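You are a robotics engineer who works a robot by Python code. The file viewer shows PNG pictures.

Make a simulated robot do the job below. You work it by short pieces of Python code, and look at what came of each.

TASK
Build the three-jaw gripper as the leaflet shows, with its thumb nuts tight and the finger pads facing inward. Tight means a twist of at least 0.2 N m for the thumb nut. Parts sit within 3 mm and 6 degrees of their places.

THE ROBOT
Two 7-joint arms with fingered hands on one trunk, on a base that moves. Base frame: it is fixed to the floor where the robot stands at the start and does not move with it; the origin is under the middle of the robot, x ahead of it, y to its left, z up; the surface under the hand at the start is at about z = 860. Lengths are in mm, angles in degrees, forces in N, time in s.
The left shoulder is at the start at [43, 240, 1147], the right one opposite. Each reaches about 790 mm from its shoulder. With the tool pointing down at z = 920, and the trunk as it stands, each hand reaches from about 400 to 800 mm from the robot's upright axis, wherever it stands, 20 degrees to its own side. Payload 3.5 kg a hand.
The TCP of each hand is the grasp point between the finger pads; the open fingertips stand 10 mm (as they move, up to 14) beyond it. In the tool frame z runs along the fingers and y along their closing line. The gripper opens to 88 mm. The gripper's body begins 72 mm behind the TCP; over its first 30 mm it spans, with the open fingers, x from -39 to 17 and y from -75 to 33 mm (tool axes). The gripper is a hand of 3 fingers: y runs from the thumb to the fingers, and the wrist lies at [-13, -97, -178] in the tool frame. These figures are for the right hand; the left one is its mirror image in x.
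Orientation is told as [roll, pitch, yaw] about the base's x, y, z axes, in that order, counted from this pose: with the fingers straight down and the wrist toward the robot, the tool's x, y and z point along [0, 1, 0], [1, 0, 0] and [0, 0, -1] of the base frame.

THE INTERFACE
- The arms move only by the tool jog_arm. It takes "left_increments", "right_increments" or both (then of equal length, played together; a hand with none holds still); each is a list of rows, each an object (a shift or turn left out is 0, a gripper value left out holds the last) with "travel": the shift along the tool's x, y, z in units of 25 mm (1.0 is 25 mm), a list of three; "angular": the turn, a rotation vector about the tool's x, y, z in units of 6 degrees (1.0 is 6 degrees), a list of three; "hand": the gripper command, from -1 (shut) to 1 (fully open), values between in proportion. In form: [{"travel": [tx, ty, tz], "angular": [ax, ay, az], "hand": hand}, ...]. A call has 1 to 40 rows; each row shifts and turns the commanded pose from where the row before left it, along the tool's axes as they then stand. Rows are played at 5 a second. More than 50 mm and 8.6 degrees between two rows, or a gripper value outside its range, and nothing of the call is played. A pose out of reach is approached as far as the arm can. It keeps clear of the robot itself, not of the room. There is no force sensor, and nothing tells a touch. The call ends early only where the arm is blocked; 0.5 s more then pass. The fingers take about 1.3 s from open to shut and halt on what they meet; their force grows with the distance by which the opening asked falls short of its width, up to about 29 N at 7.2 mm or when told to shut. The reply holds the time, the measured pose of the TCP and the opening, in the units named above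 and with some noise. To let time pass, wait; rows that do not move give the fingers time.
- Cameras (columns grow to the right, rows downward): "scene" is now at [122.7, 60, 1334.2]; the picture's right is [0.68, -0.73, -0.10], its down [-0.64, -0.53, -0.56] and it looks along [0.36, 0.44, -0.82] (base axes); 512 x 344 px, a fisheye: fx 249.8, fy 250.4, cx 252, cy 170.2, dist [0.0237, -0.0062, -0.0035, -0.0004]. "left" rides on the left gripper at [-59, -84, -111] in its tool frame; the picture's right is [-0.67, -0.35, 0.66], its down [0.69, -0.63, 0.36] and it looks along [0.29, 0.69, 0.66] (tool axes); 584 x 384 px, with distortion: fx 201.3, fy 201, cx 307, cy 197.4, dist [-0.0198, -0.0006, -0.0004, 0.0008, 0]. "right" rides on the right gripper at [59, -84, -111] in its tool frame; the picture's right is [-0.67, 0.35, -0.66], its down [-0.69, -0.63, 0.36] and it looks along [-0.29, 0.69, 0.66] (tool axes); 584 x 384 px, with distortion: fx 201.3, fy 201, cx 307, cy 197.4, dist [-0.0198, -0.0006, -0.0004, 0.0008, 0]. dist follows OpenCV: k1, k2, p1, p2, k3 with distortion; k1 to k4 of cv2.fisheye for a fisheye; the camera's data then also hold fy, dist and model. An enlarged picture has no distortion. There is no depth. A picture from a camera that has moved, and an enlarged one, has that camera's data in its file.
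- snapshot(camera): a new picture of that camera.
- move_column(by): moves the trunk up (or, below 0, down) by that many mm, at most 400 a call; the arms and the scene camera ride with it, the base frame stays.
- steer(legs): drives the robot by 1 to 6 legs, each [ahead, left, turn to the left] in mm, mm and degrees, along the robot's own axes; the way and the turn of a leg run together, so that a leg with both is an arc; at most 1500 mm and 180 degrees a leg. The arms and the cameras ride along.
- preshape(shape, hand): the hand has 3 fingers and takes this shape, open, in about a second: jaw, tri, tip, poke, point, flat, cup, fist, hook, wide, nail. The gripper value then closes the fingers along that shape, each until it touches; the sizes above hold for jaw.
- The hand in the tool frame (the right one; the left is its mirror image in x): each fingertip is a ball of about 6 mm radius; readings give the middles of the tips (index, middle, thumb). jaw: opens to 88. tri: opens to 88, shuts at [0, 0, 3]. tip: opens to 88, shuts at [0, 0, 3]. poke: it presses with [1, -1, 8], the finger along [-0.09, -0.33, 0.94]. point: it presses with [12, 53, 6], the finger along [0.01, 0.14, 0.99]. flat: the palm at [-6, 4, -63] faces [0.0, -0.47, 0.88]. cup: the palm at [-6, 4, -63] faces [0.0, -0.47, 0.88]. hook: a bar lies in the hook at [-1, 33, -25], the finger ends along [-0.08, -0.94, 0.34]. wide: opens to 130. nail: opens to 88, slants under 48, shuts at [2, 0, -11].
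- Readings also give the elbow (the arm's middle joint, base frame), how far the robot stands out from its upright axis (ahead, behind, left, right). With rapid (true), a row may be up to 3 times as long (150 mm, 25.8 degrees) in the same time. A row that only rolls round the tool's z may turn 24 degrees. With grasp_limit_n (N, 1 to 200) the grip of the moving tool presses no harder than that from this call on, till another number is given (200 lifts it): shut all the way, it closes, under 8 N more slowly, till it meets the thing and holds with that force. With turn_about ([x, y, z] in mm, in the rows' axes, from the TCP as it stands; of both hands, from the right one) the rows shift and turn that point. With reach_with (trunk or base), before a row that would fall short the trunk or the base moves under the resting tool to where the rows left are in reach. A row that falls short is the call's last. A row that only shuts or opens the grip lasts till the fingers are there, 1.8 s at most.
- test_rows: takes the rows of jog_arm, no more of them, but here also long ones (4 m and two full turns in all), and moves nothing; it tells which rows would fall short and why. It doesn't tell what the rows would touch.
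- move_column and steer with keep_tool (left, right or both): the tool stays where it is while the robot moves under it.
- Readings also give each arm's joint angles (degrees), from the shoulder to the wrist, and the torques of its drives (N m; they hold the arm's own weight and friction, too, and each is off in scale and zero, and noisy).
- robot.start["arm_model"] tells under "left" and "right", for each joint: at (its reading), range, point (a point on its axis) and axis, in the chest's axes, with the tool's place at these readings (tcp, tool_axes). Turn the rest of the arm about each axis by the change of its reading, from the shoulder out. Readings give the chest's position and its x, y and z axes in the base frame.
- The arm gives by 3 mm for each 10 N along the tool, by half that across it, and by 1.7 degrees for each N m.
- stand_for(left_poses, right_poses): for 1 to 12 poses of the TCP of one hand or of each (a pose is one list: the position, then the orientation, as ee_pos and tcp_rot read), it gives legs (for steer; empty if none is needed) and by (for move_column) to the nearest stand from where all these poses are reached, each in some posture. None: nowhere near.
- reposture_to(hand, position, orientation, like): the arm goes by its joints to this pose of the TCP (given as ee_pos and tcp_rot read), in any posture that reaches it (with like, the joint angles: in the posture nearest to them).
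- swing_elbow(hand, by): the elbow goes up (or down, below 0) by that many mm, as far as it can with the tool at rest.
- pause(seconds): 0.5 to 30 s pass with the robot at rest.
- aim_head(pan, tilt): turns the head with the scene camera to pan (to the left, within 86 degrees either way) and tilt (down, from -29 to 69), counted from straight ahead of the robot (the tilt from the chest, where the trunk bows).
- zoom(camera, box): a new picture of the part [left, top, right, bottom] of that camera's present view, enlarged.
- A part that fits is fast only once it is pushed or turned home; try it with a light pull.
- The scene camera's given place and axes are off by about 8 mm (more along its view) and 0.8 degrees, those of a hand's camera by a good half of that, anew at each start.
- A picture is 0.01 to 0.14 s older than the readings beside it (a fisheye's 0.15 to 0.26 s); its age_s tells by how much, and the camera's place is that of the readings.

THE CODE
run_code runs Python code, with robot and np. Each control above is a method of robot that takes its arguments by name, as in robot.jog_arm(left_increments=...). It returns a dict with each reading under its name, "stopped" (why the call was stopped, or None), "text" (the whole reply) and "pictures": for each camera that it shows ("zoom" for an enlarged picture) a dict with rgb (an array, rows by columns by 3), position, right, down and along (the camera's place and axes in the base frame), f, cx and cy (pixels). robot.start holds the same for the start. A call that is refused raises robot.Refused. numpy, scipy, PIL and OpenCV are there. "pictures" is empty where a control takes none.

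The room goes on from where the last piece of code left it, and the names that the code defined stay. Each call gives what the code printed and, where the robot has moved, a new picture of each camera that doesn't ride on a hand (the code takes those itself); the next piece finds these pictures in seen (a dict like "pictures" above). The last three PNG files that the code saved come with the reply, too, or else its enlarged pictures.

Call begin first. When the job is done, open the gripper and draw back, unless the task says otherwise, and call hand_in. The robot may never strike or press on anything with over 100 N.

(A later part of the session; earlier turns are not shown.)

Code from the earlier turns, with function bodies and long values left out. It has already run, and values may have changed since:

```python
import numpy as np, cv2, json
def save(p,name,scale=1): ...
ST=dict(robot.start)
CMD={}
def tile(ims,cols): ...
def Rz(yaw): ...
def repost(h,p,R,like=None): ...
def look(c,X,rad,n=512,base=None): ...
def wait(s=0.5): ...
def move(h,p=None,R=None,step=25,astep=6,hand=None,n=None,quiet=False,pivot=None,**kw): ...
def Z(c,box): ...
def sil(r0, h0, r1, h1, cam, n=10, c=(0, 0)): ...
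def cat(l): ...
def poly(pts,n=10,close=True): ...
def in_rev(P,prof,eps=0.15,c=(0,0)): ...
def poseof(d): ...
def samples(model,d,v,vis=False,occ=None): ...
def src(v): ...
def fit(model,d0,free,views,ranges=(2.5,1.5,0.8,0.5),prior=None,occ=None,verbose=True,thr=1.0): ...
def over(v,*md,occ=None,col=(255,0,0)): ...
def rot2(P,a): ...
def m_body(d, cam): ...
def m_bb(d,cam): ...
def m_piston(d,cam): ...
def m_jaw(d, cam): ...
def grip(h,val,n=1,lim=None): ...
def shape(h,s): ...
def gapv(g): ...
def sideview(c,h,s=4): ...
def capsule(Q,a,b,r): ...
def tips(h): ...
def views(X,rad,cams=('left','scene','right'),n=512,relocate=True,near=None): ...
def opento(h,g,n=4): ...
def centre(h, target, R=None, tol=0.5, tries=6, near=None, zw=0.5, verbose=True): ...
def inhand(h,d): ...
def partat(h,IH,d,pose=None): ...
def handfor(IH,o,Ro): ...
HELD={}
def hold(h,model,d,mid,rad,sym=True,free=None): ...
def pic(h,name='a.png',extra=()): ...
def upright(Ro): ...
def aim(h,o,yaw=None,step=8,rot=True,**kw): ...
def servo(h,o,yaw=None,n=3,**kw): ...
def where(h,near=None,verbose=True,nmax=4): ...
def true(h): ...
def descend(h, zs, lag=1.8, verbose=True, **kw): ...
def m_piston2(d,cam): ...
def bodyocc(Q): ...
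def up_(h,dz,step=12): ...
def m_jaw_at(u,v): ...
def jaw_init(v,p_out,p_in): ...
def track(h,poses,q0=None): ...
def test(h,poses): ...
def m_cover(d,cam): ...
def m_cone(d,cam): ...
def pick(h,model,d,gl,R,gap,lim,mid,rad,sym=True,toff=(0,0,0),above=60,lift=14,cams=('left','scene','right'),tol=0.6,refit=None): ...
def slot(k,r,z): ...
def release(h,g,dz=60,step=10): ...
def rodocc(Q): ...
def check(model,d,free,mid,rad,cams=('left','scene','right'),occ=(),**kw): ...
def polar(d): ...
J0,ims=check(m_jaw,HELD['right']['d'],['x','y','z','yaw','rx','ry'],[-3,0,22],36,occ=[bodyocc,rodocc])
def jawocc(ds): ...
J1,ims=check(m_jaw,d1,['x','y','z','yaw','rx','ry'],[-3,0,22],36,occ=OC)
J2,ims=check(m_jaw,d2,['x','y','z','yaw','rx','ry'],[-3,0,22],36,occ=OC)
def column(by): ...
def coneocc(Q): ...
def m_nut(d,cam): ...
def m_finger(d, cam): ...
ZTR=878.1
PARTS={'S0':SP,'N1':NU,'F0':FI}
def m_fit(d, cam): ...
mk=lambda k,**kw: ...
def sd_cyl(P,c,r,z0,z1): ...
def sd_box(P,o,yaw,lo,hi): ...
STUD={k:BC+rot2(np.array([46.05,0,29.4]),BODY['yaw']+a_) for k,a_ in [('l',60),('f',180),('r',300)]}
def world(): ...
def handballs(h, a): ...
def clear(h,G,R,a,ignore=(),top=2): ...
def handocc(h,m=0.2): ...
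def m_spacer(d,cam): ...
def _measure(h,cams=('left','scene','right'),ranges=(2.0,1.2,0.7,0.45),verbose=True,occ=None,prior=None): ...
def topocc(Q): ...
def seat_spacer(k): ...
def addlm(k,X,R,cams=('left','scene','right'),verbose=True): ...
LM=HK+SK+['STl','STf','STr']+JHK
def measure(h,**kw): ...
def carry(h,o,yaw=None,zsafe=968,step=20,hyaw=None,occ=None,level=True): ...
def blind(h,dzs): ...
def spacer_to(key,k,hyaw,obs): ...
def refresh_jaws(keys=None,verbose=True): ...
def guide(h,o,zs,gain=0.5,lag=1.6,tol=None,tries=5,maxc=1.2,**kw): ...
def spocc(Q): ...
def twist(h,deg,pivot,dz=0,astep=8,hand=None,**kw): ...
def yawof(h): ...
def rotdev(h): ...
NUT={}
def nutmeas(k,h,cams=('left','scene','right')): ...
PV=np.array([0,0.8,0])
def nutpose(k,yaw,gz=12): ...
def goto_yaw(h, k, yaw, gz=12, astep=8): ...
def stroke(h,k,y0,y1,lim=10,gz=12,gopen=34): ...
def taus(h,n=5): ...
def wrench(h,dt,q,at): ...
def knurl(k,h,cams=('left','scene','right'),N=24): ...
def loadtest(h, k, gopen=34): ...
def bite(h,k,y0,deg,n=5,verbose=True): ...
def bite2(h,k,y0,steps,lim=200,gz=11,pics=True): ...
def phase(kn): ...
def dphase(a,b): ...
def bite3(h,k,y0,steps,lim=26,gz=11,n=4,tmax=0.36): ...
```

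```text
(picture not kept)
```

```python
def bite4(h,k,y0,steps,lim=24,gz=11,n=3,py=-4,px=0):
    e=goto_yaw(h,k,y0,gz);B0=taus(h,n)[0];r0=rotdev(h);ph=phase(knurl(k,h,(h,'scene')));p0=CMD[h][0]+CMD[h][1]@PV
    C=np.array([STUD[k][0],STUD[k][1],NUT[k]['z']+gz])
    grip(h,-1,lim=14);grip(h,-1,n=2,lim=lim);L_=[];y=y0;adv=0
    for st in steps:
        twist(h,-st,[px,py,0],astep=5);y-=st;t=taus(h,n);p,R=true(h);c=R.T@(C-p);pn=phase(knurl(k,h,(h,'scene')))
        if np.isfinite(pn): adv+=dphase(ph,pn);ph=pn
        L_.append((y,t,rotdev(h),c,adv,R))
        if np.abs(c[:2]).max()>4.2: break
    opento(h,38,n=2);B1=taus(h,n+2)[0];r1=rotdev(h);pn=phase(knurl(k,h,(h,'scene')));adv+=dphase(ph,pn);out=[]
    move(h,p0-CMD[h][1]@PV,quiet=True);grip(h,gapv(34))
    for yy,t,r,c,av,R in L_:
        a=(yy-y0)/(y-y0);w=wrench(h,t[0]-(B0*(1-a)+B1*a),t[1],C);g=(r-(r0*(1-a)+r1*a))[2]
        print('  yaw',yy,'T %.2f give %.2f'%(-w[5],g),'Ftool',R.T@w[:3],'off',c[:2],'nut %.1f'%av);out.append((-w[5],g,av))
    print('nut advance %.1f'%adv);return out,adv
for lim,py in [(24,-4),(24,-4),(27,-4)]:
    print('lim',lim,py);bite4('left','l',-10,[22,7,7,7],lim=lim,py=py)
save(np.zeros((8,8,3),np.uint8),'a.png')
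```

```text
lim 24 -4
  yaw -32 T 0.06 give 0.40 Ftool [-2.29  1.61 -0.66] off [ 3.45 -0.4 ] nut -1.4
  yaw -39 T 0.15 give 0.09 Ftool [ 7.22  5.08 -0.45] off [5.96 1.47] nut -1.1
nut advance -0.7
lim 24 -4
  yaw -32 T 0.08 give 0.44 Ftool [-2.33 -0.15 -0.81] off [2.24 0.46] nut -1.2
  yaw -39 T 0.05 give 0.04 Ftool [ 6.25  5.79 -1.35] off [6.53 0.05] nut -3.9
nut advance -3.2
lim 27 -4
  yaw -32 T 0.07 give 0.41 Ftool [-2.8  -2.68 -1.1 ] off [-0.1   0.05] nut -1.2
  yaw -39 T 0.17 give 0.51 Ftool [ 2.63  1.86 -0.95] off [4.49 0.66] nut -1.4
nut advance -0.5
at 1374 s; pictures: scene, a.png
```

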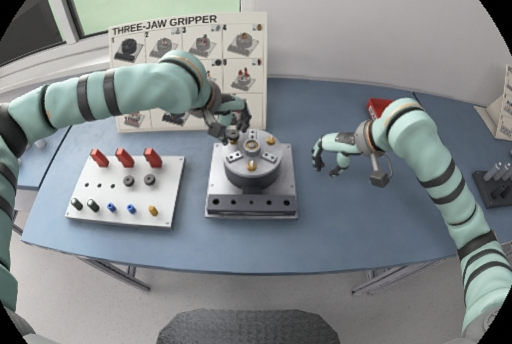

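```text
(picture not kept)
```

```python
def bite5(h,k,y0,deg,astep,lim=24,gz=11,n=3):
    e=goto_yaw(h,k,y0,gz);ph=phase(knurl(k,h,(h,'scene')));p0=CMD[h][0]+CMD[h][1]@PV
    C=np.array([STUD[k][0],STUD[k][1],NUT[k]['z']+gz])
    grip(h,-1,lim=14);grip(h,-1,n=1,lim=lim)
    twist(h,-deg,[0,0,0],astep=astep);t=taus(h,n);p,R=true(h);c=R.T@(C-p);r=rotdev(h)
    opento(h,38,n=2);B1=taus(h,n+1)[0];r1=rotdev(h);pn=phase(knurl(k,h,(h,'scene')))
    move(h,p0-CMD[h][1]@PV,quiet=True);grip(h,gapv(34))
    w=wrench(h,t[0]-B1,t[1],C);adv=(pn-ph+13)%15-13
    print('lim',lim,'deg',deg,'@',astep,'T %.2f give %.2f'%(-w[5],(r-r1)[2]),'Ftool',R.T@w[:3],'off',c[:2],'phase %.1f -> %.1f  adv %.1f (mod 15)'%(ph,pn,adv));return -w[5],adv,c
for lim,deg,a_ in [(24,30,15),(24,30,15),(27,30,15),(200,30,15),(21,30,15)]:
    bite5('left','l',-15,deg,a_,lim)
save(np.zeros((8,8,3),np.uint8),'a.png')
```

```text
lim 24 deg 30 @ 15 T 0.16 give 0.27 Ftool [-2.11 -1.45 -0.98] off [-1.16  1.47] phase 1.8 -> 0.9  adv -0.9 (mod 15)
lim 24 deg 30 @ 15 T 0.20 give 0.33 Ftool [-3.62 -2.   -1.05] off [-2.11  2.12] phase 1.6 -> 0.3  adv -1.3 (mod 15)
lim 27 deg 30 @ 15 T 0.17 give 0.55 Ftool [ 0.25 -0.27 -1.42] off [-0.02  0.31] phase 1.0 -> 14.8  adv -1.1 (mod 15)
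lim 200 deg 30 @ 15 T 0.06 give 0.52 Ftool [ 1.25  0.44 -1.1 ] off [0.87 0.4 ] phase 1.0 -> 11.6  adv -4.4 (mod 15)
lim 21 deg 30 @ 15 T 0.15 give 0.48 Ftool [-0.76 -0.42  0.4 ] off [-1.18  0.95] phase 12.4 -> 11.7  adv -0.8 (mod 15)
at 1431 s; pictures: scene, a.png
```

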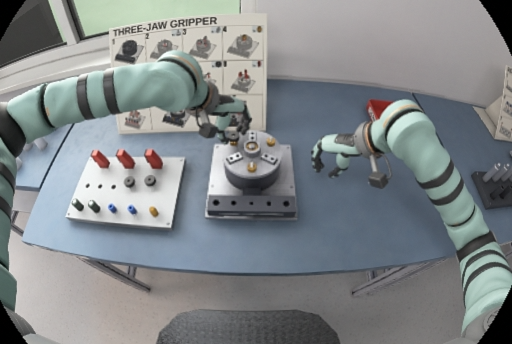

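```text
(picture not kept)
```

```python
for lim,deg,a_ in [(24,42,14),(27,45,15),(27,54,18),(200,45,15)]:
    bite5('left','l',-5,deg,a_,lim)
save(np.zeros((8,8,3),np.uint8),'a.png')
```

```text
lim 24 deg 42 @ 14 T 0.19 give 0.58 Ftool [-0.15  1.19 -0.75] off [1.12 0.28] phase 11.9 -> 8.5  adv -3.4 (mod 15)
lim 27 deg 45 @ 15 T 0.28 give 0.59 Ftool [-7.05 -0.91 -2.61] off [-3.6   1.51] phase 9.0 -> 11.3  adv -12.7 (mod 15)
lim 27 deg 54 @ 18 T -0.07 give 0.18 Ftool [-3.69 -1.68 -3.96] off [-2.23 -2.28] phase 12.0 -> 12.3  adv 0.3 (mod 15)
lim 200 deg 45 @ 15 T 0.31 give 0.82 Ftool [-7.22 -0.08 -2.94] off [-7.26  2.67] phase 12.0 -> 11.1  adv -0.9 (mod 15)
at 1482 s; pictures: scene, a.png
```

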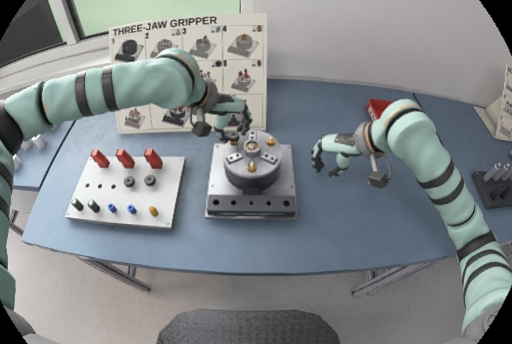

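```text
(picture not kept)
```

```python
up_('left',50)
NUH=dict(NUT['l']);PARTS['N0']=dict(NUH,z=940.05)
def nutocc(Q):
    m=np.zeros(Q.shape[:-1],bool)
    for k in 'lfr':
        if k in DONE: m|=(np.hypot(Q[...,0]-STUD[k][0],Q[...,1]-STUD[k][1])<12.6)&(Q[...,2]<956)&(Q[...,2]>945)
    return m
DONE=['l'];LM.remove('STl')
OC=[topocc,jawocc([J0,J1,J2]),spocc,nutocc]
def nut_to(key,k,pyaw,hyaw,obs,cams=('left','scene','right')):
    d=dict(NUH,x=PARTS[key]['x'],y=PARTS[key]['y'],z=ZTR)
    move('right',*obs,step=20,quiet=True)
    move('left',[450,200,1005],Rz(pyaw),step=30,quiet=True)
    pick('left',m_nut,d,[0,0,11.3],Rz(pyaw),36,10,[0,0,8],20,toff=(0,0.8,0),above=75,lift=0)
    up_('left',15,step=3);measure('left',cams=('left','scene'))
    s=STUD[k];carry('left',s,zsafe=972,hyaw=hyaw,occ=OC,level=False)
    servo('left',[s[0],s[1],958],n=1,occ=OC,cams=cams);servo('left',[s[0],s[1],954.5],n=1,occ=OC,cams=cams)
    guide('left',s,[952.6],tol=0.5,occ=OC,cams=cams)
    return guide('left',s,[950.3,948,945.5,943.5],gain=0.4,lag=1.5,occ=OC,cams=cams)
print([(y,clear('left',[STUD['f'][0],STUD['f'][1],951],Rz(y),23,('studf','cover','S2'),1)[0]) for y in range(-45,-151,-15)])
ok=nut_to('N2','f',-35,-55,([470,-185,915],Rz(62)))
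pic('left')
```

```text
[(-45, ('boss', 2.0)), (-60, ('boss', 7.7)), (-75, ('jaw2', 10.7)), (-90, ('jaw2', 13.6)), (-105, ('jaw1', 14.8)), (-120, ('jaw1', 11.6)), (-135, ('boss', 9.8)), (-150, ('boss', 4.4))]
grasp err [-0.3   0.38 -0.02] tries 3 bias [1.16 0.71 0.14]
gap 20.9 tips [[-7.3, 15.9, 2.3], [7.6, 14.8, 2.6], [-0.5, -16.7, 2.8]]
part [445.19 270.75 893.53] tilt -0.1 1.5 yaw -0.1 inh [-0.6   1.47 13.81] hand-cmd [ 0.26  0.25 -0.07] [(71, 83), (79, 89)] gap 20.9
part [452.1   -7.46 971.  ] tilt 0.7 2.7 yaw -20.1 inh [-0.91  1.09 13.92] hand-cmd [ 1.53 -0.11 -0.88] [(61, 90), (84, 101), (75, 97)] gap 19.5
part [451.8   -7.63 958.22] tilt -1.1 0.2 yaw -20.2 inh [-0.69  1.11 13.8 ] hand-cmd [ 1.46 -0.27 -0.42] [(70, 92), (77, 93), (67, 94)] gap 19.3
off [ 0.72 -0.17  0.22] bias [ 1.5  -0.19 -0.65]
part [450.27  -7.42 955.19] tilt 0.0 -0.6 yaw -20.2 inh [-0.52  1.39 14.09] hand-cmd [0.07 0.04 0.48] [(66, 87), (72, 94), (70, 93)] gap 19.3
off [-0.81  0.05  0.69] bias [ 1.02 -0.11 -0.27]
z 952.6 err [ 1.06  0.29 -0.97] tilt 0.5 -1.1 yaw -20.2 inh [ 0.01  0.96 14.28] h-c [ 1.39 -0.32 -0.31] [0.4, 0.7, 0.8]
z 952.6 err [-0.27 -0.15 -0.2 ] tilt -0.0 -1.8 yaw -20.2 inh [-0.98  1.34 13.96] h-c [ 1.18  0.24 -0.3 ] [0.7, 0.8, 0.8]
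z 950.3 err [0.12 0.38 0.72] tilt 0.3 0.5 yaw -20.2 inh [-0.7   1.46 13.87] h-c [1.17 0.71 0.31] [0.8, 0.7, 0.8]
z 948.0 err [-0.62  0.64 -1.45] tilt 0.8 0.1 yaw -20.2 inh [-0.64  1.3  13.72] h-c [ 0.52  0.91 -1.31] [0.7, 0.8, 0.8]
z 945.5 err [-0.7   0.15  0.49] tilt 1.1 -0.1 yaw -20.2 inh [-0.84  1.02 13.7 ] h-c [ 0.54  0.55 -0.78] [0.8, 0.8, 0.8]
z 943.5 err [-0.22 -0.19  0.42] tilt -0.6 1.7 yaw -20.3 inh [-1.19  1.15 13.72] h-c [ 0.97  0.54 -0.34] [0.8, 0.8, 0.8]
at 1513 s; pictures: scene, a.png
```

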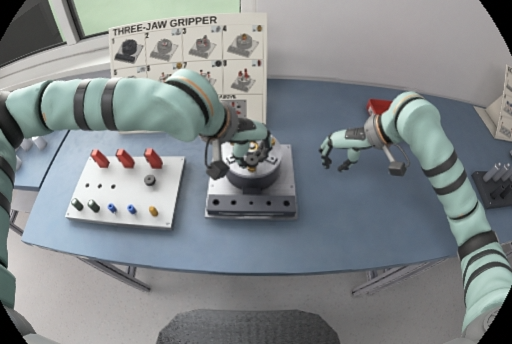

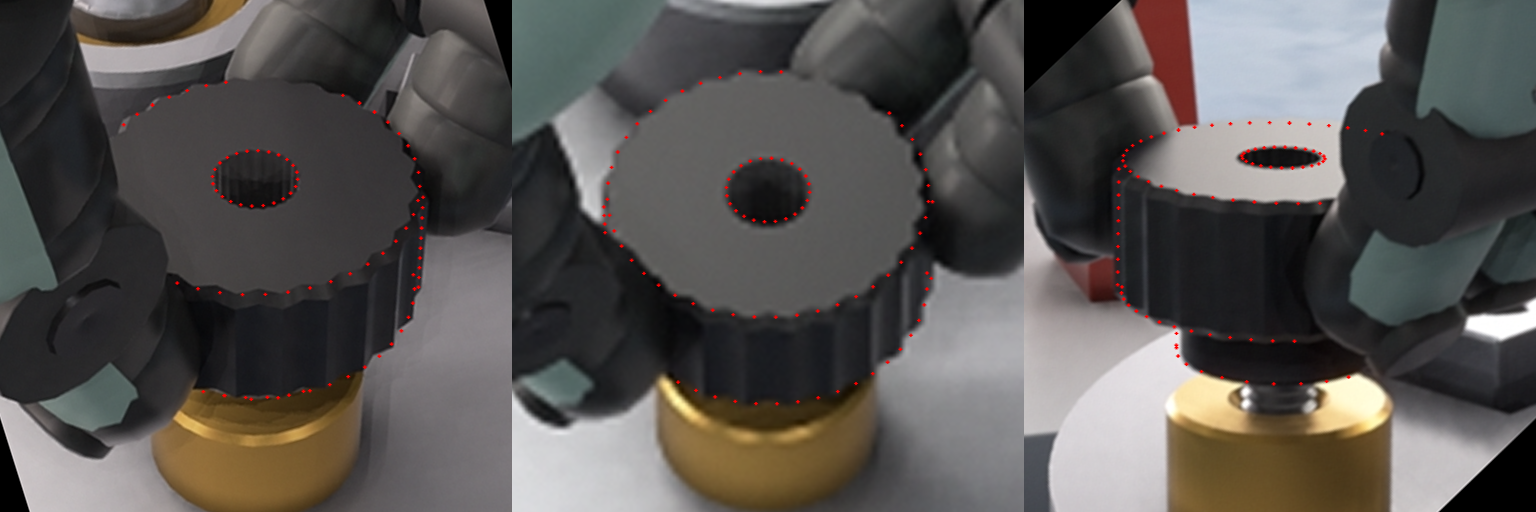

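```python
LM.remove('STf');HL=HELD['left']
print(test('left',[(nutp,Rz(y)) for y in (-80,-110,-140) for nutp in [CMD['left'][0]]])[:100])
up_('left',-0.8,step=1)
twist('left',-85,HL['IH'][0].copy(),dz=-0.3);d=measure('left',occ=OC)
NUT['f']=dict(HL['d'],rx=0,ry=0,yaw=0,x=STUD['f'][0],y=STUD['f'][1])
up_('left',0.6);opento('left',34,n=2);wait();print(nutmeas('f','left')['z'])
def stroke(h,k,y0,y1,lim=10,gz=11.5,gopen=34):
    e=goto_yaw(h,k,y0,gz)
    grip(h,-1,lim=lim)
    twist(h,y1-y0,PV,dz=(y1-y0)/360-0.2)
    opento(h,gopen,n=2);wait()
    d=nutmeas(k,h);print('%.2f'%d['z'],end=' ')
    return d
zs=[]
for i in range(18):
    d=stroke('left','f',-50,-140);zs.append(d['z'])
    if d['z']<940.45 or (len(zs)>3 and zs[-4]-zs[-1]<0.3): break
save(tile(NUT['fV'],3),'a.png')
```

```text
every row is in reach
left fingertips at the last pose, as now bent (base frame): [[289.0, 377.0, 95
part [450.7   -6.97 943.85] tilt 2.4 1.7 yaw -105.0 inh [-2.24  1.11 12.95] hand-cmd [ 1.45  0.34 -0.06] [(74, 89), (61, 69), (55, 72)] gap 20.1
943.6900108848871
943.56 943.31 943.06 942.85 942.69 942.31 942.04 941.85 941.56 941.28 941.06 940.80 940.57 940.35
at 1652 s; pictures: scene, a.png
```

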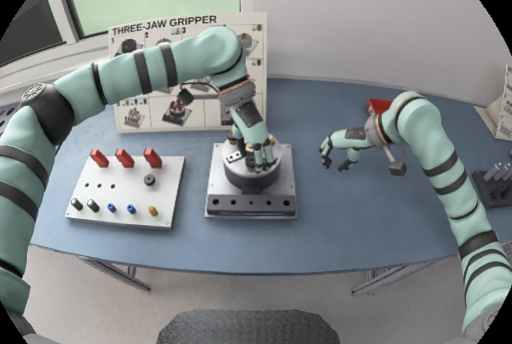

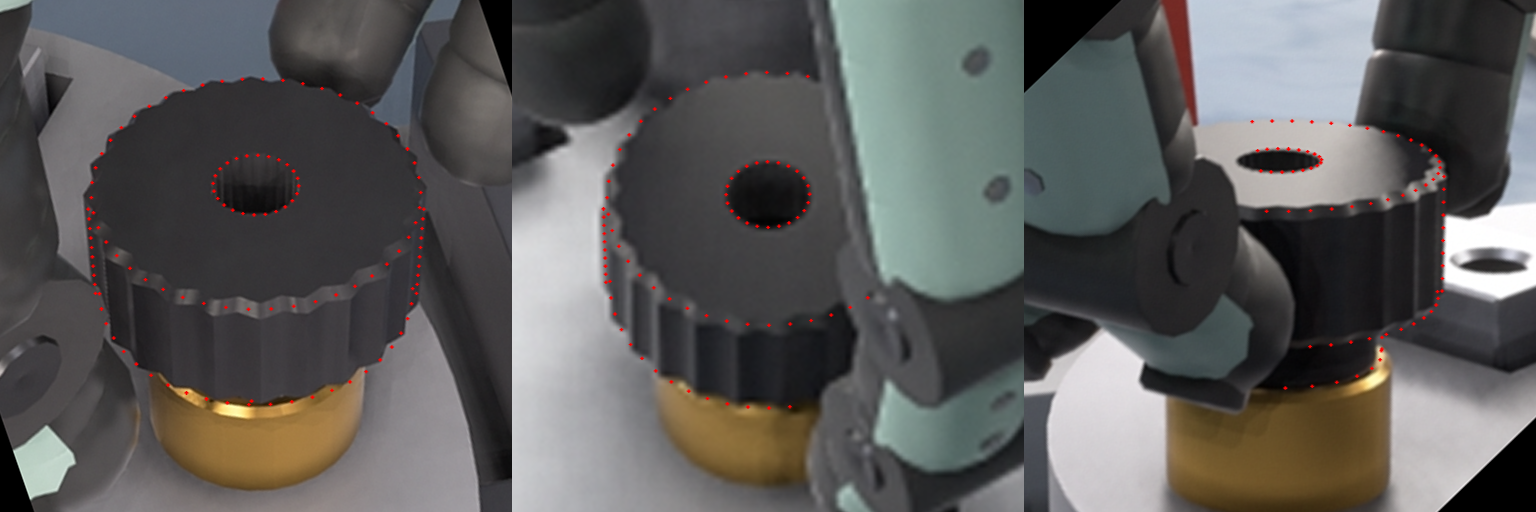

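```python
stroke('left','f',-50,-135,lim=20,gz=11)
NUT['f']['z']=940.1
bite4('left','f',-55,[10]*8,lim=25,py=0.3)
save(np.zeros((8,8,3),np.uint8),'a.png')
```

```text
939.77   yaw -65 T -0.01 give 0.08 Ftool [ 1.5   3.15 -1.09] off [-1.34  2.68] nut 3.3
  yaw -75 T 0.03 give -0.01 Ftool [ 1.45  0.28 -1.47] off [-1.14  2.34] nut -7.1
  yaw -85 T 0.08 give -0.09 Ftool [-0.97 -0.97 -1.76] off [-0.97  1.12] nut -3.4
  yaw -95 T 0.04 give -0.23 Ftool [ 1.79  0.59 -1.49] off [0.37 3.09] nut -3.4
  yaw -105 T 0.05 give -0.06 Ftool [ 0.35  0.26 -1.49] off [-1.49  1.93] nut -8.6
  yaw -115 T 0.04 give 0.01 Ftool [-6.02 -0.49 -2.03] off [-2.98  2.27] nut -15.6
  yaw -125 T -0.01 give -0.11 Ftool [-9.29  1.08 -0.12] off [-3.45  2.8 ] nut -16.3
  yaw -135 T 0.08 give 0.17 Ftool [-7.25 -0.31 -2.26] off [-2.87  2.68] nut -25.8
nut advance -25.4
at 1692 s; pictures: scene, a.png
```

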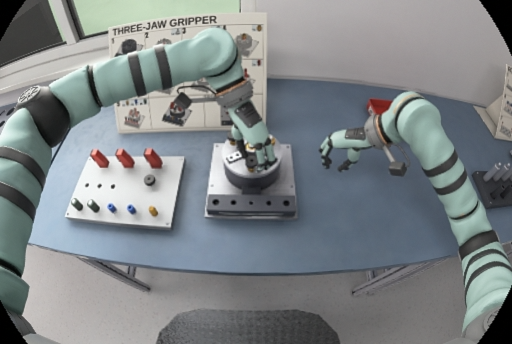

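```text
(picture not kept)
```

```python
up_('left',60);move('left',[470,110,1000],Rz(-60),quiet=True);wait()
ims=[]
for k in 'fl':
    NUT[k]['z']=940.1
    d=nutmeas(k,'left');print(k,d['z'],d['_inl']);ims+=[look(c,np.array([STUD[k][0],STUD[k][1],944]),17)['rgb'] for c in ('left','scene','right')]
save(tile(ims,3),'a.png')
```

```text
f 940.0487619693795 [(72, 124), (90, 117), (100, 135)]
l 940.042168910341 [(62, 90), (86, 113), (69, 94)]
at 1697 s; pictures: scene, a.png
```

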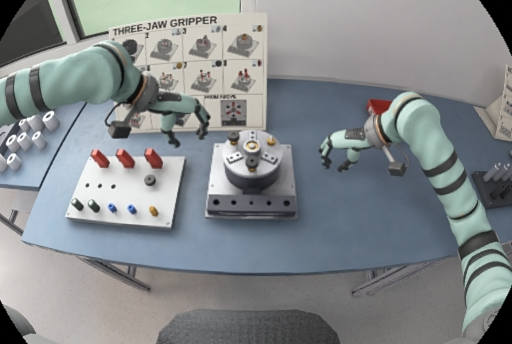

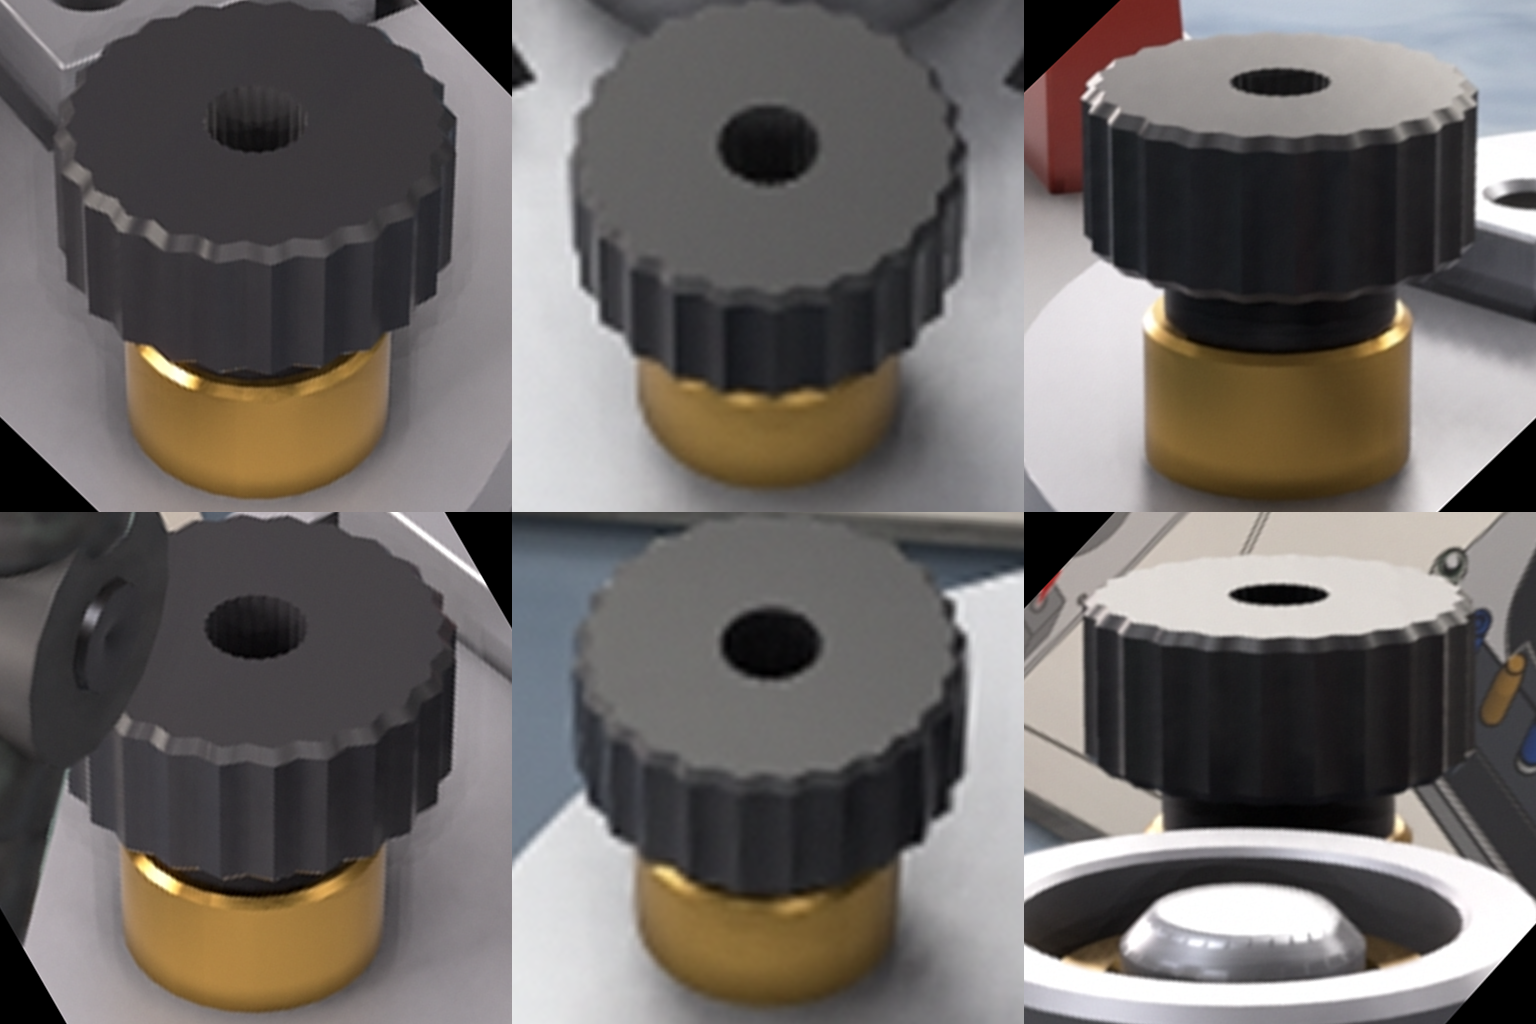

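```python
NUT['f']['z']=940.05;NUT['l']['z']=940.05
def over_nut(h,k,yaw):
    grip(h,gapv(34));p,R=nutpose(k,yaw,11);move(h,p+[0,0,45],R,quiet=True);move(h,p+[0,0,14],R,step=8,quiet=True)
over_nut('left','f',-60)
for lim,deg,a_ in [(26,42,14),(27,45,15),(27,45,15),(27,45,15)]:
    bite5('left','f',-60,deg,a_,lim,n=4)
save(np.zeros((8,8,3),np.uint8),'a.png')
```

```text
lim 26 deg 42 @ 14 T 0.10 give 0.27 Ftool [ 2.6   1.38 -1.83] off [-0.43  1.29] phase 14.9 -> 1.4  adv 1.5 (mod 15)
lim 27 deg 45 @ 15 T 0.13 give 0.48 Ftool [ 2.2   1.17 -1.24] off [-0.12  1.15] phase 1.8 -> 11.6  adv -5.2 (mod 15)
lim 27 deg 45 @ 15 T 0.10 give 0.13 Ftool [ 6.11 -0.39 -2.25] off [2.69 0.99] phase 11.8 -> 11.9  adv 0.1 (mod 15)
lim 27 deg 45 @ 15 T 0.13 give -0.03 Ftool [ 1.46 -0.52  1.28] off [-0.46 -4.02] phase 12.7 -> 12.9  adv 0.2 (mod 15)
at 1751 s; pictures: scene, a.png
```

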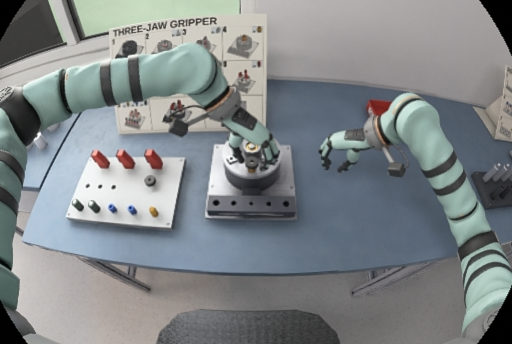

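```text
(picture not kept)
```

```python
bite4('left','f',-65,[5]*9,lim=24,py=0.3)
save(np.zeros((8,8,3),np.uint8),'a.png')
```

```text
yaw -70 T -0.04 give 0.56 Ftool [-0.47 -0.43 -1.33] off [-2.51  0.72] nut -0.3
  yaw -75 T 0.09 give 0.38 Ftool [-1.25  1.35 -0.6 ] off [-0.66  0.71] nut -0.7
  yaw -80 T 0.16 give 0.42 Ftool [-1.38  0.79 -1.76] off [-0.8   1.53] nut -1.4
  yaw -85 T 0.11 give -0.00 Ftool [-2.59 -6.33 -0.51] off [-3.03 -4.4 ] nut -10.3
nut advance -21.1
at 1771 s; pictures: scene, a.png
```

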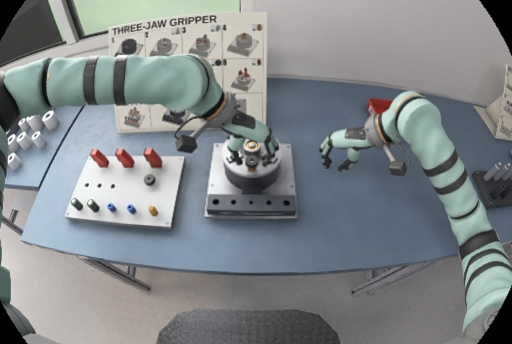

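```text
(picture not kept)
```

```python
for i,(lim,deg,a_) in enumerate([(24,38,8),(27,38,13),(24,38,8),(27,38,13),(24,50,8),(27,50,13),(200,38,13),(22,50,8)]):
    bite5('left','f',-62-4*(i%3),deg,a_,lim,n=4)
save(np.zeros((8,8,3),np.uint8),'a.png')
```

```text
lim 24 deg 38 @ 8 T 0.13 give -0.03 Ftool [-5.63 -3.63  0.81] off [-0.29 -4.82] phase 7.5 -> 8.0  adv 0.5 (mod 15)
lim 27 deg 38 @ 13 T 0.24 give 0.73 Ftool [-4.26  0.25  0.46] off [-1.36  1.96] phase 8.3 -> 7.0  adv -1.3 (mod 15)
lim 24 deg 38 @ 8 T 0.22 give 0.71 Ftool [-2.18  1.17 -3.02] off [0.08 1.89] phase 8.0 -> 3.1  adv -4.9 (mod 15)
lim 27 deg 38 @ 13 T 0.22 give 0.13 Ftool [-8.62 -8.16  0.69] off [-2.04 -4.54] phase 2.1 -> 3.4  adv 1.3 (mod 15)
lim 24 deg 50 @ 8 T 0.26 give 0.67 Ftool [-7.78  2.83  0.39] off [-1.8   1.72] phase 4.2 -> 14.0  adv -5.2 (mod 15)
lim 27 deg 50 @ 13 T 0.05 give -0.77 Ftool [10.04 -2.75 -3.32] off [ 7.15 -0.89] phase 14.8 -> 13.6  adv -1.2 (mod 15)
lim 200 deg 38 @ 13 T 0.23 give 0.33 Ftool [-23.76  -2.16  -3.71] off [-9.62  1.6 ] phase 13.9 -> 14.0  adv 0.1 (mod 15)
lim 22 deg 50 @ 8 T 0.18 give -0.03 Ftool [ 9.25 -0.53 -1.03] off [3.7  1.83] phase 14.4 -> 13.2  adv -1.2 (mod 15)
at 1880 s; pictures: scene, a.png
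```

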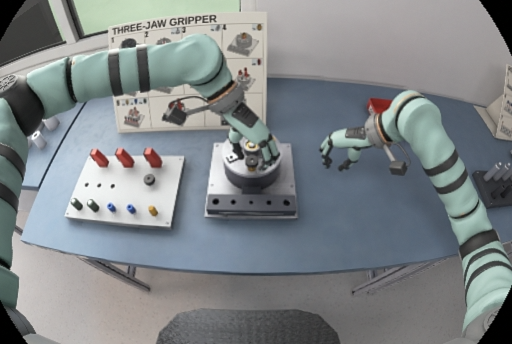

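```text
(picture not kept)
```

```python
for i in range(8):
    bite5('left','f',-60-5*(i%4),[44,50,47,53][i%4],8,[24,25][i%2],n=4)
save(np.zeros((8,8,3),np.uint8),'a.png')
```

```text
lim 24 deg 44 @ 8 T 0.34 give 0.90 Ftool [-10.94   1.18  -0.4 ] off [-3.32  0.9 ] phase 13.3 -> 3.9  adv -9.4 (mod 15)
lim 25 deg 50 @ 8 T 0.21 give 0.58 Ftool [ 3.24 -0.77 -0.09] off [ 1.42 -0.59] phase 5.0 -> 3.4  adv -1.6 (mod 15)
lim 24 deg 47 @ 8 T 0.09 give -0.04 Ftool [11.83 -0.66 -0.53] off [ 6.04 -0.2 ] phase 4.2 -> 3.2  adv -1.0 (mod 15)
lim 25 deg 53 @ 8 T 0.21 give -0.10 Ftool [11.63 -2.81 -1.88] off [5.34 1.88] phase 4.4 -> 2.5  adv -1.9 (mod 15)
lim 24 deg 44 @ 8 T 0.24 give 0.84 Ftool [-7.46  0.65  0.93] off [-3.05  2.51] phase 3.4 -> 3.1  adv -0.3 (mod 15)
lim 25 deg 50 @ 8 T 0.35 give 0.77 Ftool [-13.06   1.62  -0.09] off [-5.92  3.21] phase 4.2 -> 2.3  adv -1.9 (mod 15)
lim 24 deg 47 @ 8 T 0.26 give 0.40 Ftool [ 4.68 -1.51 -1.78] off [3.41 0.65] phase 3.5 -> 2.2  adv -1.3 (mod 15)
lim 25 deg 53 @ 8 T 0.08 give -0.32 Ftool [11.75 -1.47 -3.92] off [ 5.08 -1.22] phase 3.0 -> 1.5  adv -1.5 (mod 15)
at 1991 s; pictures: scene, a.png
```

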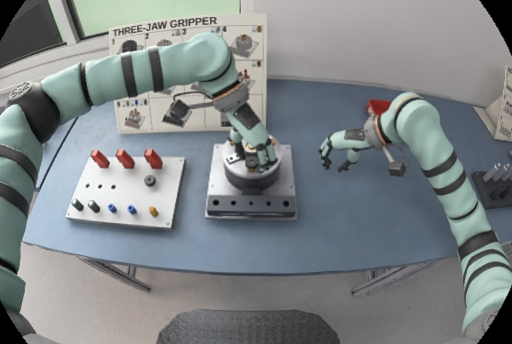

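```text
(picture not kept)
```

```python
up_('left',55)
PARTS['N2']=dict(NUH,x=STUD['f'][0],y=STUD['f'][1],z=940.05);DONE.append('f')
print([(y,clear('left',poseof(PARTS['N1'])[0]+[0,0,11.3],Rz(y),24,('N1','tray'),1)[0]) for y in (-45,-60,-75,-90,-105)])
print([(y,clear('right',[STUD['r'][0],STUD['r'][1],951],Rz(y),23,('studr','cover','S1'),1)[0]) for y in range(90,-46,-15)])
print([(y,clear('left',[STUD['r'][0],STUD['r'][1],955],Rz(y),23,('studr','cover','S1'),1)[0]) for y in range(-90,-146,-15)])
ok=nut_to('N1','r',-80,-100,([450,-190,915],Rz(45)))
pic('left')
```

```text
[(-45, ('F0', 0.6)), (-60, ('F0', 9.6)), (-75, ('F0', 18.9)), (-90, ('F0', 26.4)), (-105, ('F0', 28.3))]
[(90, ('boss', -1.5)), (75, ('boss', 2.0)), (60, ('boss', 7.7)), (45, ('jaw0', 10.2)), (30, ('jaw0', 13.0)), (15, ('jaw2', 14.1)), (0, ('jaw2', 11.0)), (-15, ('jaw2', 9.4)), (-30, ('boss', 4.5)), (-45, ('boss', 0.5))]
[(-90, ('boss', 5.3)), (-105, ('boss', 10.1)), (-120, ('jaw0', 14.1)), (-135, ('jaw0', 16.4))]
grasp err [-0.76 -0.34 -0.62] tries 4 bias [ 2.07  0.04 -0.21]
gap 19.5 tips [[-7.7, 14.3, 3.2], [7.4, 15.0, 3.2], [-0.9, -17.2, 2.5]]
part [450.22 221.05 893.26] tilt -0.6 4.5 yaw -0.1 inh [ 0.38  0.43 13.63] hand-cmd [ 2.05  0.78 -0.1 ] [(67, 89), (80, 99)] gap 19.7
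part [523.59 -50.91 973.65] tilt 0.2 -0.6 yaw -19.9 inh [ 1.25 -0.03 12.95] hand-cmd [ 3.35 -2.65  0.99] [(62, 80), (58, 96), (45, 77)] gap 19.1
part [520.85 -47.32 956.2 ] tilt -0.2 0.4 yaw -19.9 inh [ 1.5   0.33 13.94] hand-cmd [ 3.3   0.04 -0.27] [(52, 78), (44, 85), (51, 72)] gap 20.7
off [ 1.49  1.3  -1.8 ] bias [ 3.32 -1.3   0.36]
part [519.75 -48.44 954.  ] tilt -0.3 0.0 yaw -19.9 inh [ 1.51  0.07 12.87] hand-cmd [ 2.84 -1.08 -1.26] [(50, 84), (60, 93), (41, 72)] gap 18.7
off [ 0.39  0.18 -0.5 ] bias [ 3.16 -1.23 -0.18]
z 952.6 err [-0.24  0.3  -0.07] tilt 0.4 0.6 yaw -19.9 inh [ 1.49  0.1  13.17] h-c [ 2.43 -0.87 -1.04] [0.7, 0.7, 0.7]
z 950.3 err [-0.22  0.01  0.53] tilt -0.3 -0.5 yaw -19.9 inh [ 1.92  0.57 13.98] h-c [ 2.04 -0.48  0.28] [0.7, 0.6, 0.7]
z 948.0 err [-0.78  0.14  0.15] tilt -0.8 -2.2 yaw -19.9 inh [ 2.19  0.06 13.26] h-c [ 1.04 -0.81 -0.33] [0.8, 0.6, 0.8]
z 945.5 err [-0.34  0.18  0.03] tilt -0.6 -1.5 yaw -19.9 inh [ 2.19 -0.05 13.16] h-c [ 1.18 -0.85 -0.45] [0.8, 0.7, 0.7]
z 943.5 err [-0.1  -0.08  0.59] tilt -1.3 -0.8 yaw -19.9 inh [ 2.35 -0.24 12.95] h-c [ 1.06 -1.15 -0.09] [0.8, 0.7, 0.6]
at 2023 s; pictures: scene, a.png
```

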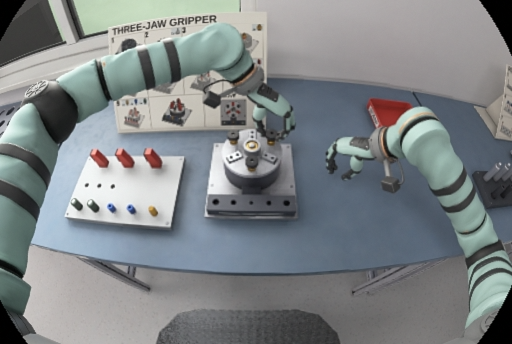

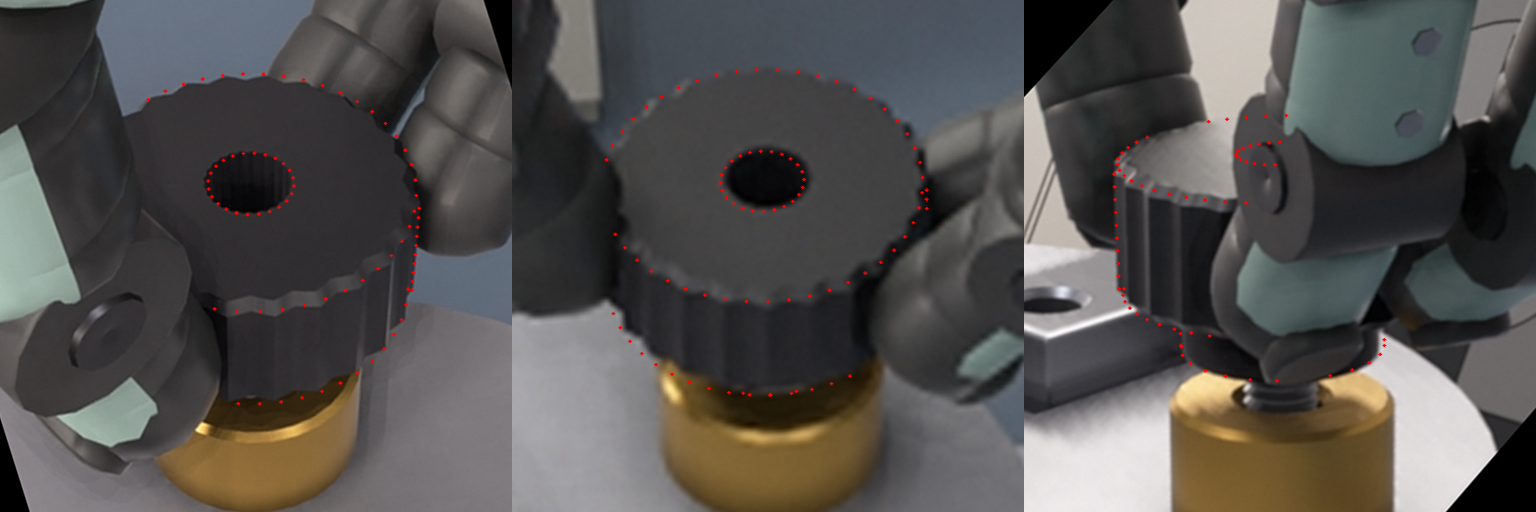

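```python
LM.remove('STr');HL=HELD['left']
up_('left',-0.8,step=1)
twist('left',-35,HL['IH'][0].copy(),dz=-0.2);d=measure('left',occ=OC)
NUT['r']=dict(HL['d'],rx=0,ry=0,yaw=0,x=STUD['r'][0],y=STUD['r'][1])
up_('left',0.6);opento('left',34,n=2);wait();print(nutmeas('r','left')['z'])
up_('left',60);move('left',[470,120,1010],Rz(-70),step=25,quiet=True)
repost('left',[470,190,1000],Rz(-55),like=ST['left_joint angles'])
move('right',[480,-170,1010],Rz(60),quiet=True);repost('right',[490,-130,1010],Rz(70),like=ST['right_joint angles'])
over_nut('right','r',70);zs=[]
for i in range(18):
    d=stroke('right','r',70,-20);zs.append(d['z'])
    if d['z']<940.45 or (len(zs)>3 and zs[-4]-zs[-1]<0.3): break
save(tile(NUT['rV'],3),'a.png')
```

```text
part [519.24 -48.64 943.79] tilt -0.3 0.6 yaw -55.1 inh [ 1.61  0.29 13.22] hand-cmd [ 2.   -1.23  0.88] [(56, 77), (64, 85), (8, 9)] gap 19.3
943.7329461249692
left pos [ 469.   190.7 1001.5] rot [ -0.    0.1 -55.2] gap 32.2 q [58, 74, -38, 118, 111, -76, 21] t 2033.2
right pos [ 490.4 -127.8 1010. ] rot [ 0.  0. 70.] gap 15.1 q [59, 49, -25, 107, 116, -102, 18] t 2036.1
943.77 943.48 943.14 942.97 943.15 942.91
at 2102 s; pictures: scene, a.png
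```

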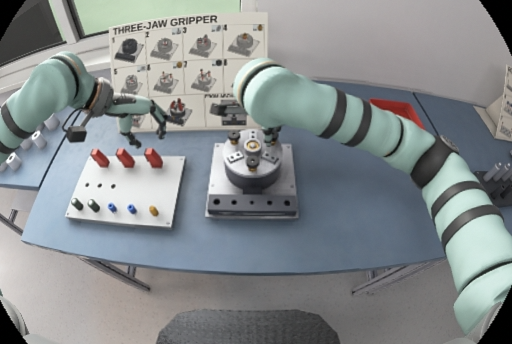

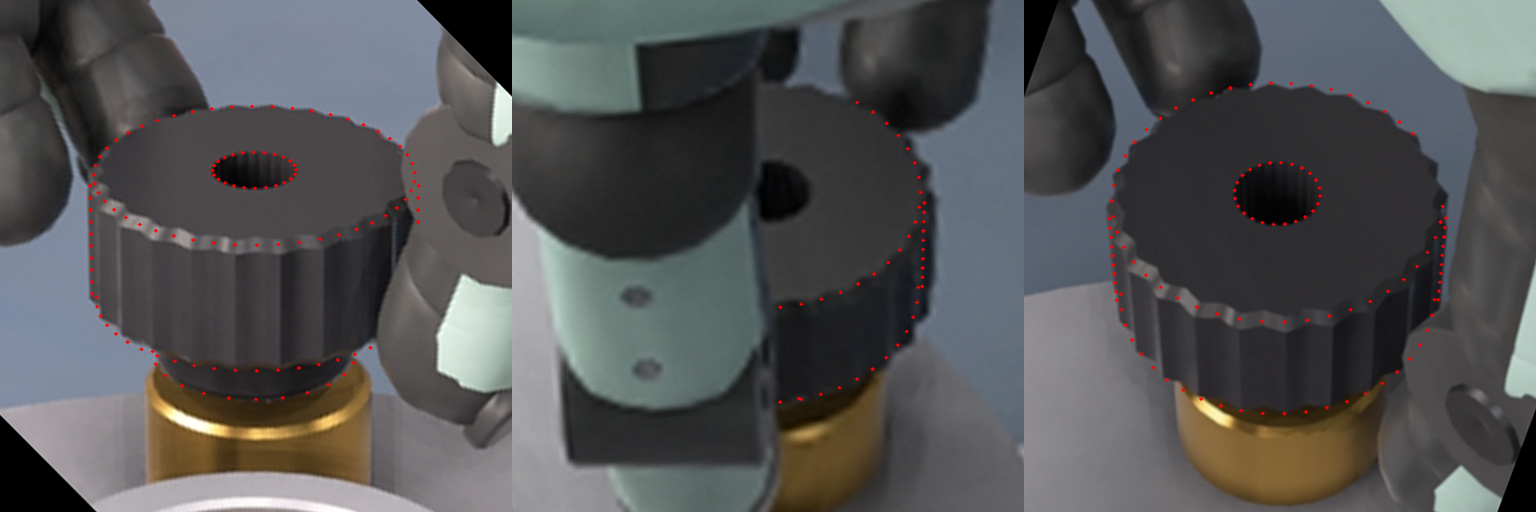

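```python
import inspect
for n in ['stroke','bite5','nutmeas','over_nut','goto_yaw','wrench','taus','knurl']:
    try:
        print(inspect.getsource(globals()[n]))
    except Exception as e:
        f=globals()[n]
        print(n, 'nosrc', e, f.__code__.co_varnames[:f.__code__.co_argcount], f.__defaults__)
print(NUT, DONE, STUD)
print(CMD)
ims=[look('left',np.array([STUD['r'][0],STUD['r'][1],948.]),35),look('right',np.array([STUD['r'][0],STUD['r'][1],948.]),35)]
print(type(ims[0]))
```

```text
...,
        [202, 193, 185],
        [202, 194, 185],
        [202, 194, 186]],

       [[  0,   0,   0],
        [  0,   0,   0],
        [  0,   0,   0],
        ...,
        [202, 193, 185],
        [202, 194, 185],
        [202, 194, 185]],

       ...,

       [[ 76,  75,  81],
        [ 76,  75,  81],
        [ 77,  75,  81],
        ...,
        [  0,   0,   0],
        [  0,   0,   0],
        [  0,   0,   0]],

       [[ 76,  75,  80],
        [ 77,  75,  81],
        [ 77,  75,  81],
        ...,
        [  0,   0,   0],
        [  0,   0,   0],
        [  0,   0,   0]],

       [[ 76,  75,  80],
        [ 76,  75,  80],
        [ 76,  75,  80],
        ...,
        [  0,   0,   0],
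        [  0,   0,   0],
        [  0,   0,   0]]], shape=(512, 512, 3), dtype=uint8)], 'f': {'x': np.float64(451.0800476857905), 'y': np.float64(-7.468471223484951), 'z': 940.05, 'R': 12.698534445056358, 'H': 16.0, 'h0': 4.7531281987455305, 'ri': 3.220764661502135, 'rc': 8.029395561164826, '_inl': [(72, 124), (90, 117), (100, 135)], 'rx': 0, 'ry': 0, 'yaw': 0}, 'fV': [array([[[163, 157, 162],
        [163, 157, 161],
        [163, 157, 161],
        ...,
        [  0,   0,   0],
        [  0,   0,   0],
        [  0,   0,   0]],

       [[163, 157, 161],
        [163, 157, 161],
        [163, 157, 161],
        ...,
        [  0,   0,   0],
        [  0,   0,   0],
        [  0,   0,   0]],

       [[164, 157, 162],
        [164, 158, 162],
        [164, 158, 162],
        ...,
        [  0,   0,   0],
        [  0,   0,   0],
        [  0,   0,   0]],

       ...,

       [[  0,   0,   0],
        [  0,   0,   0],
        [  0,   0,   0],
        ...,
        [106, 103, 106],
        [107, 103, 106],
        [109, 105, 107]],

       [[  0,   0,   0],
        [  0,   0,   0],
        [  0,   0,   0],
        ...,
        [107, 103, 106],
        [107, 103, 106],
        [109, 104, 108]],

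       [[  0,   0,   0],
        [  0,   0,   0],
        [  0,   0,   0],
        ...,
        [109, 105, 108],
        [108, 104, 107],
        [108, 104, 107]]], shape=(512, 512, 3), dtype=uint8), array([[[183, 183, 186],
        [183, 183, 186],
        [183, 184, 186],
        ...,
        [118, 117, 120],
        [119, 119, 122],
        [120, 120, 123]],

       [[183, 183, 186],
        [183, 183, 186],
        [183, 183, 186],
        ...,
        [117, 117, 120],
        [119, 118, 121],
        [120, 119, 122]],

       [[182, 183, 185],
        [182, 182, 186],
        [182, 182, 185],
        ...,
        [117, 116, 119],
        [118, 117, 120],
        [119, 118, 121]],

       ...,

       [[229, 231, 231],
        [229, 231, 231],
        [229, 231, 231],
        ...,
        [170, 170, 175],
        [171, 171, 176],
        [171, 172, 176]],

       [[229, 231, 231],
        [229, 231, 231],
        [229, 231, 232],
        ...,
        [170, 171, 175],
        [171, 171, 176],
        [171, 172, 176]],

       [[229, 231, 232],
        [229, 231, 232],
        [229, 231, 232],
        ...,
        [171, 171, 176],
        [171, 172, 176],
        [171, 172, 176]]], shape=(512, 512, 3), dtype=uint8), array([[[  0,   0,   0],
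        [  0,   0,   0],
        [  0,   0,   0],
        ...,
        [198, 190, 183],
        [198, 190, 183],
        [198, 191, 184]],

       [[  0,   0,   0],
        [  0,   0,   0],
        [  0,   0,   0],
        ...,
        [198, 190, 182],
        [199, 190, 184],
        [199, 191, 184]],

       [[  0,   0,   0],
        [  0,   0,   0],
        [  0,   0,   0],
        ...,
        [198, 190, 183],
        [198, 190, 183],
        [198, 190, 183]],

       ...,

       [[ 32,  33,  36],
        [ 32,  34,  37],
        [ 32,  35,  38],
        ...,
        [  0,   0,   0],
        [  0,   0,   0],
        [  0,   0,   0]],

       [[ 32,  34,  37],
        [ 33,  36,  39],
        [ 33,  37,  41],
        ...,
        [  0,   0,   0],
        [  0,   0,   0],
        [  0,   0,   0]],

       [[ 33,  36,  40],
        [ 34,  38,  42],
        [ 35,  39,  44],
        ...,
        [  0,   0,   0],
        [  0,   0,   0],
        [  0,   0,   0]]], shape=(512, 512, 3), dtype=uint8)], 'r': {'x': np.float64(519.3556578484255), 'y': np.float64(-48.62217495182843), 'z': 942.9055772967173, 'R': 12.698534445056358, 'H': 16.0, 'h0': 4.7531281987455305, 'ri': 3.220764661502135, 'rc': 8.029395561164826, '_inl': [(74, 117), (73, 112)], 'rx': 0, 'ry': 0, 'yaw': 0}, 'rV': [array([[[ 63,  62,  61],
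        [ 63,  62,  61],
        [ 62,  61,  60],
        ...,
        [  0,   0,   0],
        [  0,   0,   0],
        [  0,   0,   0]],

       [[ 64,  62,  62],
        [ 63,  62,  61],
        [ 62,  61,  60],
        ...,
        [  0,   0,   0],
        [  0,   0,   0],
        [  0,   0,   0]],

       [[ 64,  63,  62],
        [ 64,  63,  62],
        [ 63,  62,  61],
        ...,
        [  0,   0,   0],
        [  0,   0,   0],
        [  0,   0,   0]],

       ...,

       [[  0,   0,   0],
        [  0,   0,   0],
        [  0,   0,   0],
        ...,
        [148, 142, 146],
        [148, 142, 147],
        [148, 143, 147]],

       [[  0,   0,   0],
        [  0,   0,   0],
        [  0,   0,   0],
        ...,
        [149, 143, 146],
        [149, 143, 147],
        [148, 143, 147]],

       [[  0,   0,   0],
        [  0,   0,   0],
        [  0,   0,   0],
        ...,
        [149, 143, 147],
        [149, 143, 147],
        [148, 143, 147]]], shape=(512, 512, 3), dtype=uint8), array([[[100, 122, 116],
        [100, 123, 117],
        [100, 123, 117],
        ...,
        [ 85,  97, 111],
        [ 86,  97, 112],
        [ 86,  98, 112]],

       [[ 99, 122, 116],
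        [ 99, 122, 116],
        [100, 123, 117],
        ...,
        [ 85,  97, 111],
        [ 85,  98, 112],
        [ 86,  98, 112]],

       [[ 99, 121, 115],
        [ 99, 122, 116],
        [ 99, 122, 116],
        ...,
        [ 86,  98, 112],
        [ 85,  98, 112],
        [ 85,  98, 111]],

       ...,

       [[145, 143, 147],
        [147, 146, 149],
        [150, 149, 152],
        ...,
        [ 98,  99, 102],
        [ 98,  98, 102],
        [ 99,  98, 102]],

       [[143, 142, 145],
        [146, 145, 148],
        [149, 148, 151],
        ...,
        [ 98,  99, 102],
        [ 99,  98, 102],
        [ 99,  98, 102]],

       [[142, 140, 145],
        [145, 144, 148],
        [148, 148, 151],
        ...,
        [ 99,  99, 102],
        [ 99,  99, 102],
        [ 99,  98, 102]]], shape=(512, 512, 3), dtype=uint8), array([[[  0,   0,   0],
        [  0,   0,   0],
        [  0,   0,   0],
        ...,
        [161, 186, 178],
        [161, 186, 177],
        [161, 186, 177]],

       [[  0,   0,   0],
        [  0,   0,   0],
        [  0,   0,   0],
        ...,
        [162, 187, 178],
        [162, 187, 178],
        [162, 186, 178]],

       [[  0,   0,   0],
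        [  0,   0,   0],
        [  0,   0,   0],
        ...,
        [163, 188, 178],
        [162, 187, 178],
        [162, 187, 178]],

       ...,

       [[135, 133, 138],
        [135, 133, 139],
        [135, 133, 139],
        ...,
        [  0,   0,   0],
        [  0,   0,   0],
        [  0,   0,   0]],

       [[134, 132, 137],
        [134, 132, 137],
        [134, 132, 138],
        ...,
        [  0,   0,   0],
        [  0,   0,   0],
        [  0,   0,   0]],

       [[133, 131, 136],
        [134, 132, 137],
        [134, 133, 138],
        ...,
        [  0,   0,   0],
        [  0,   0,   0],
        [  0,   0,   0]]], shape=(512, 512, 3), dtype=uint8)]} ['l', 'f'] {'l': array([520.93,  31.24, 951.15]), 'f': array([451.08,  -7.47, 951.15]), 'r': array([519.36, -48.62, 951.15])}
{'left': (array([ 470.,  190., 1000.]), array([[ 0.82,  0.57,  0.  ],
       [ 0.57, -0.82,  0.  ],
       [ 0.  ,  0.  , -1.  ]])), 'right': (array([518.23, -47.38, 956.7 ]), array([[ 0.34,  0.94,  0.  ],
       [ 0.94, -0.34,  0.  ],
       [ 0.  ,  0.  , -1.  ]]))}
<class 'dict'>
at 2102 s; pictures: 14809_zoom.png, 14811_zoom.png
```

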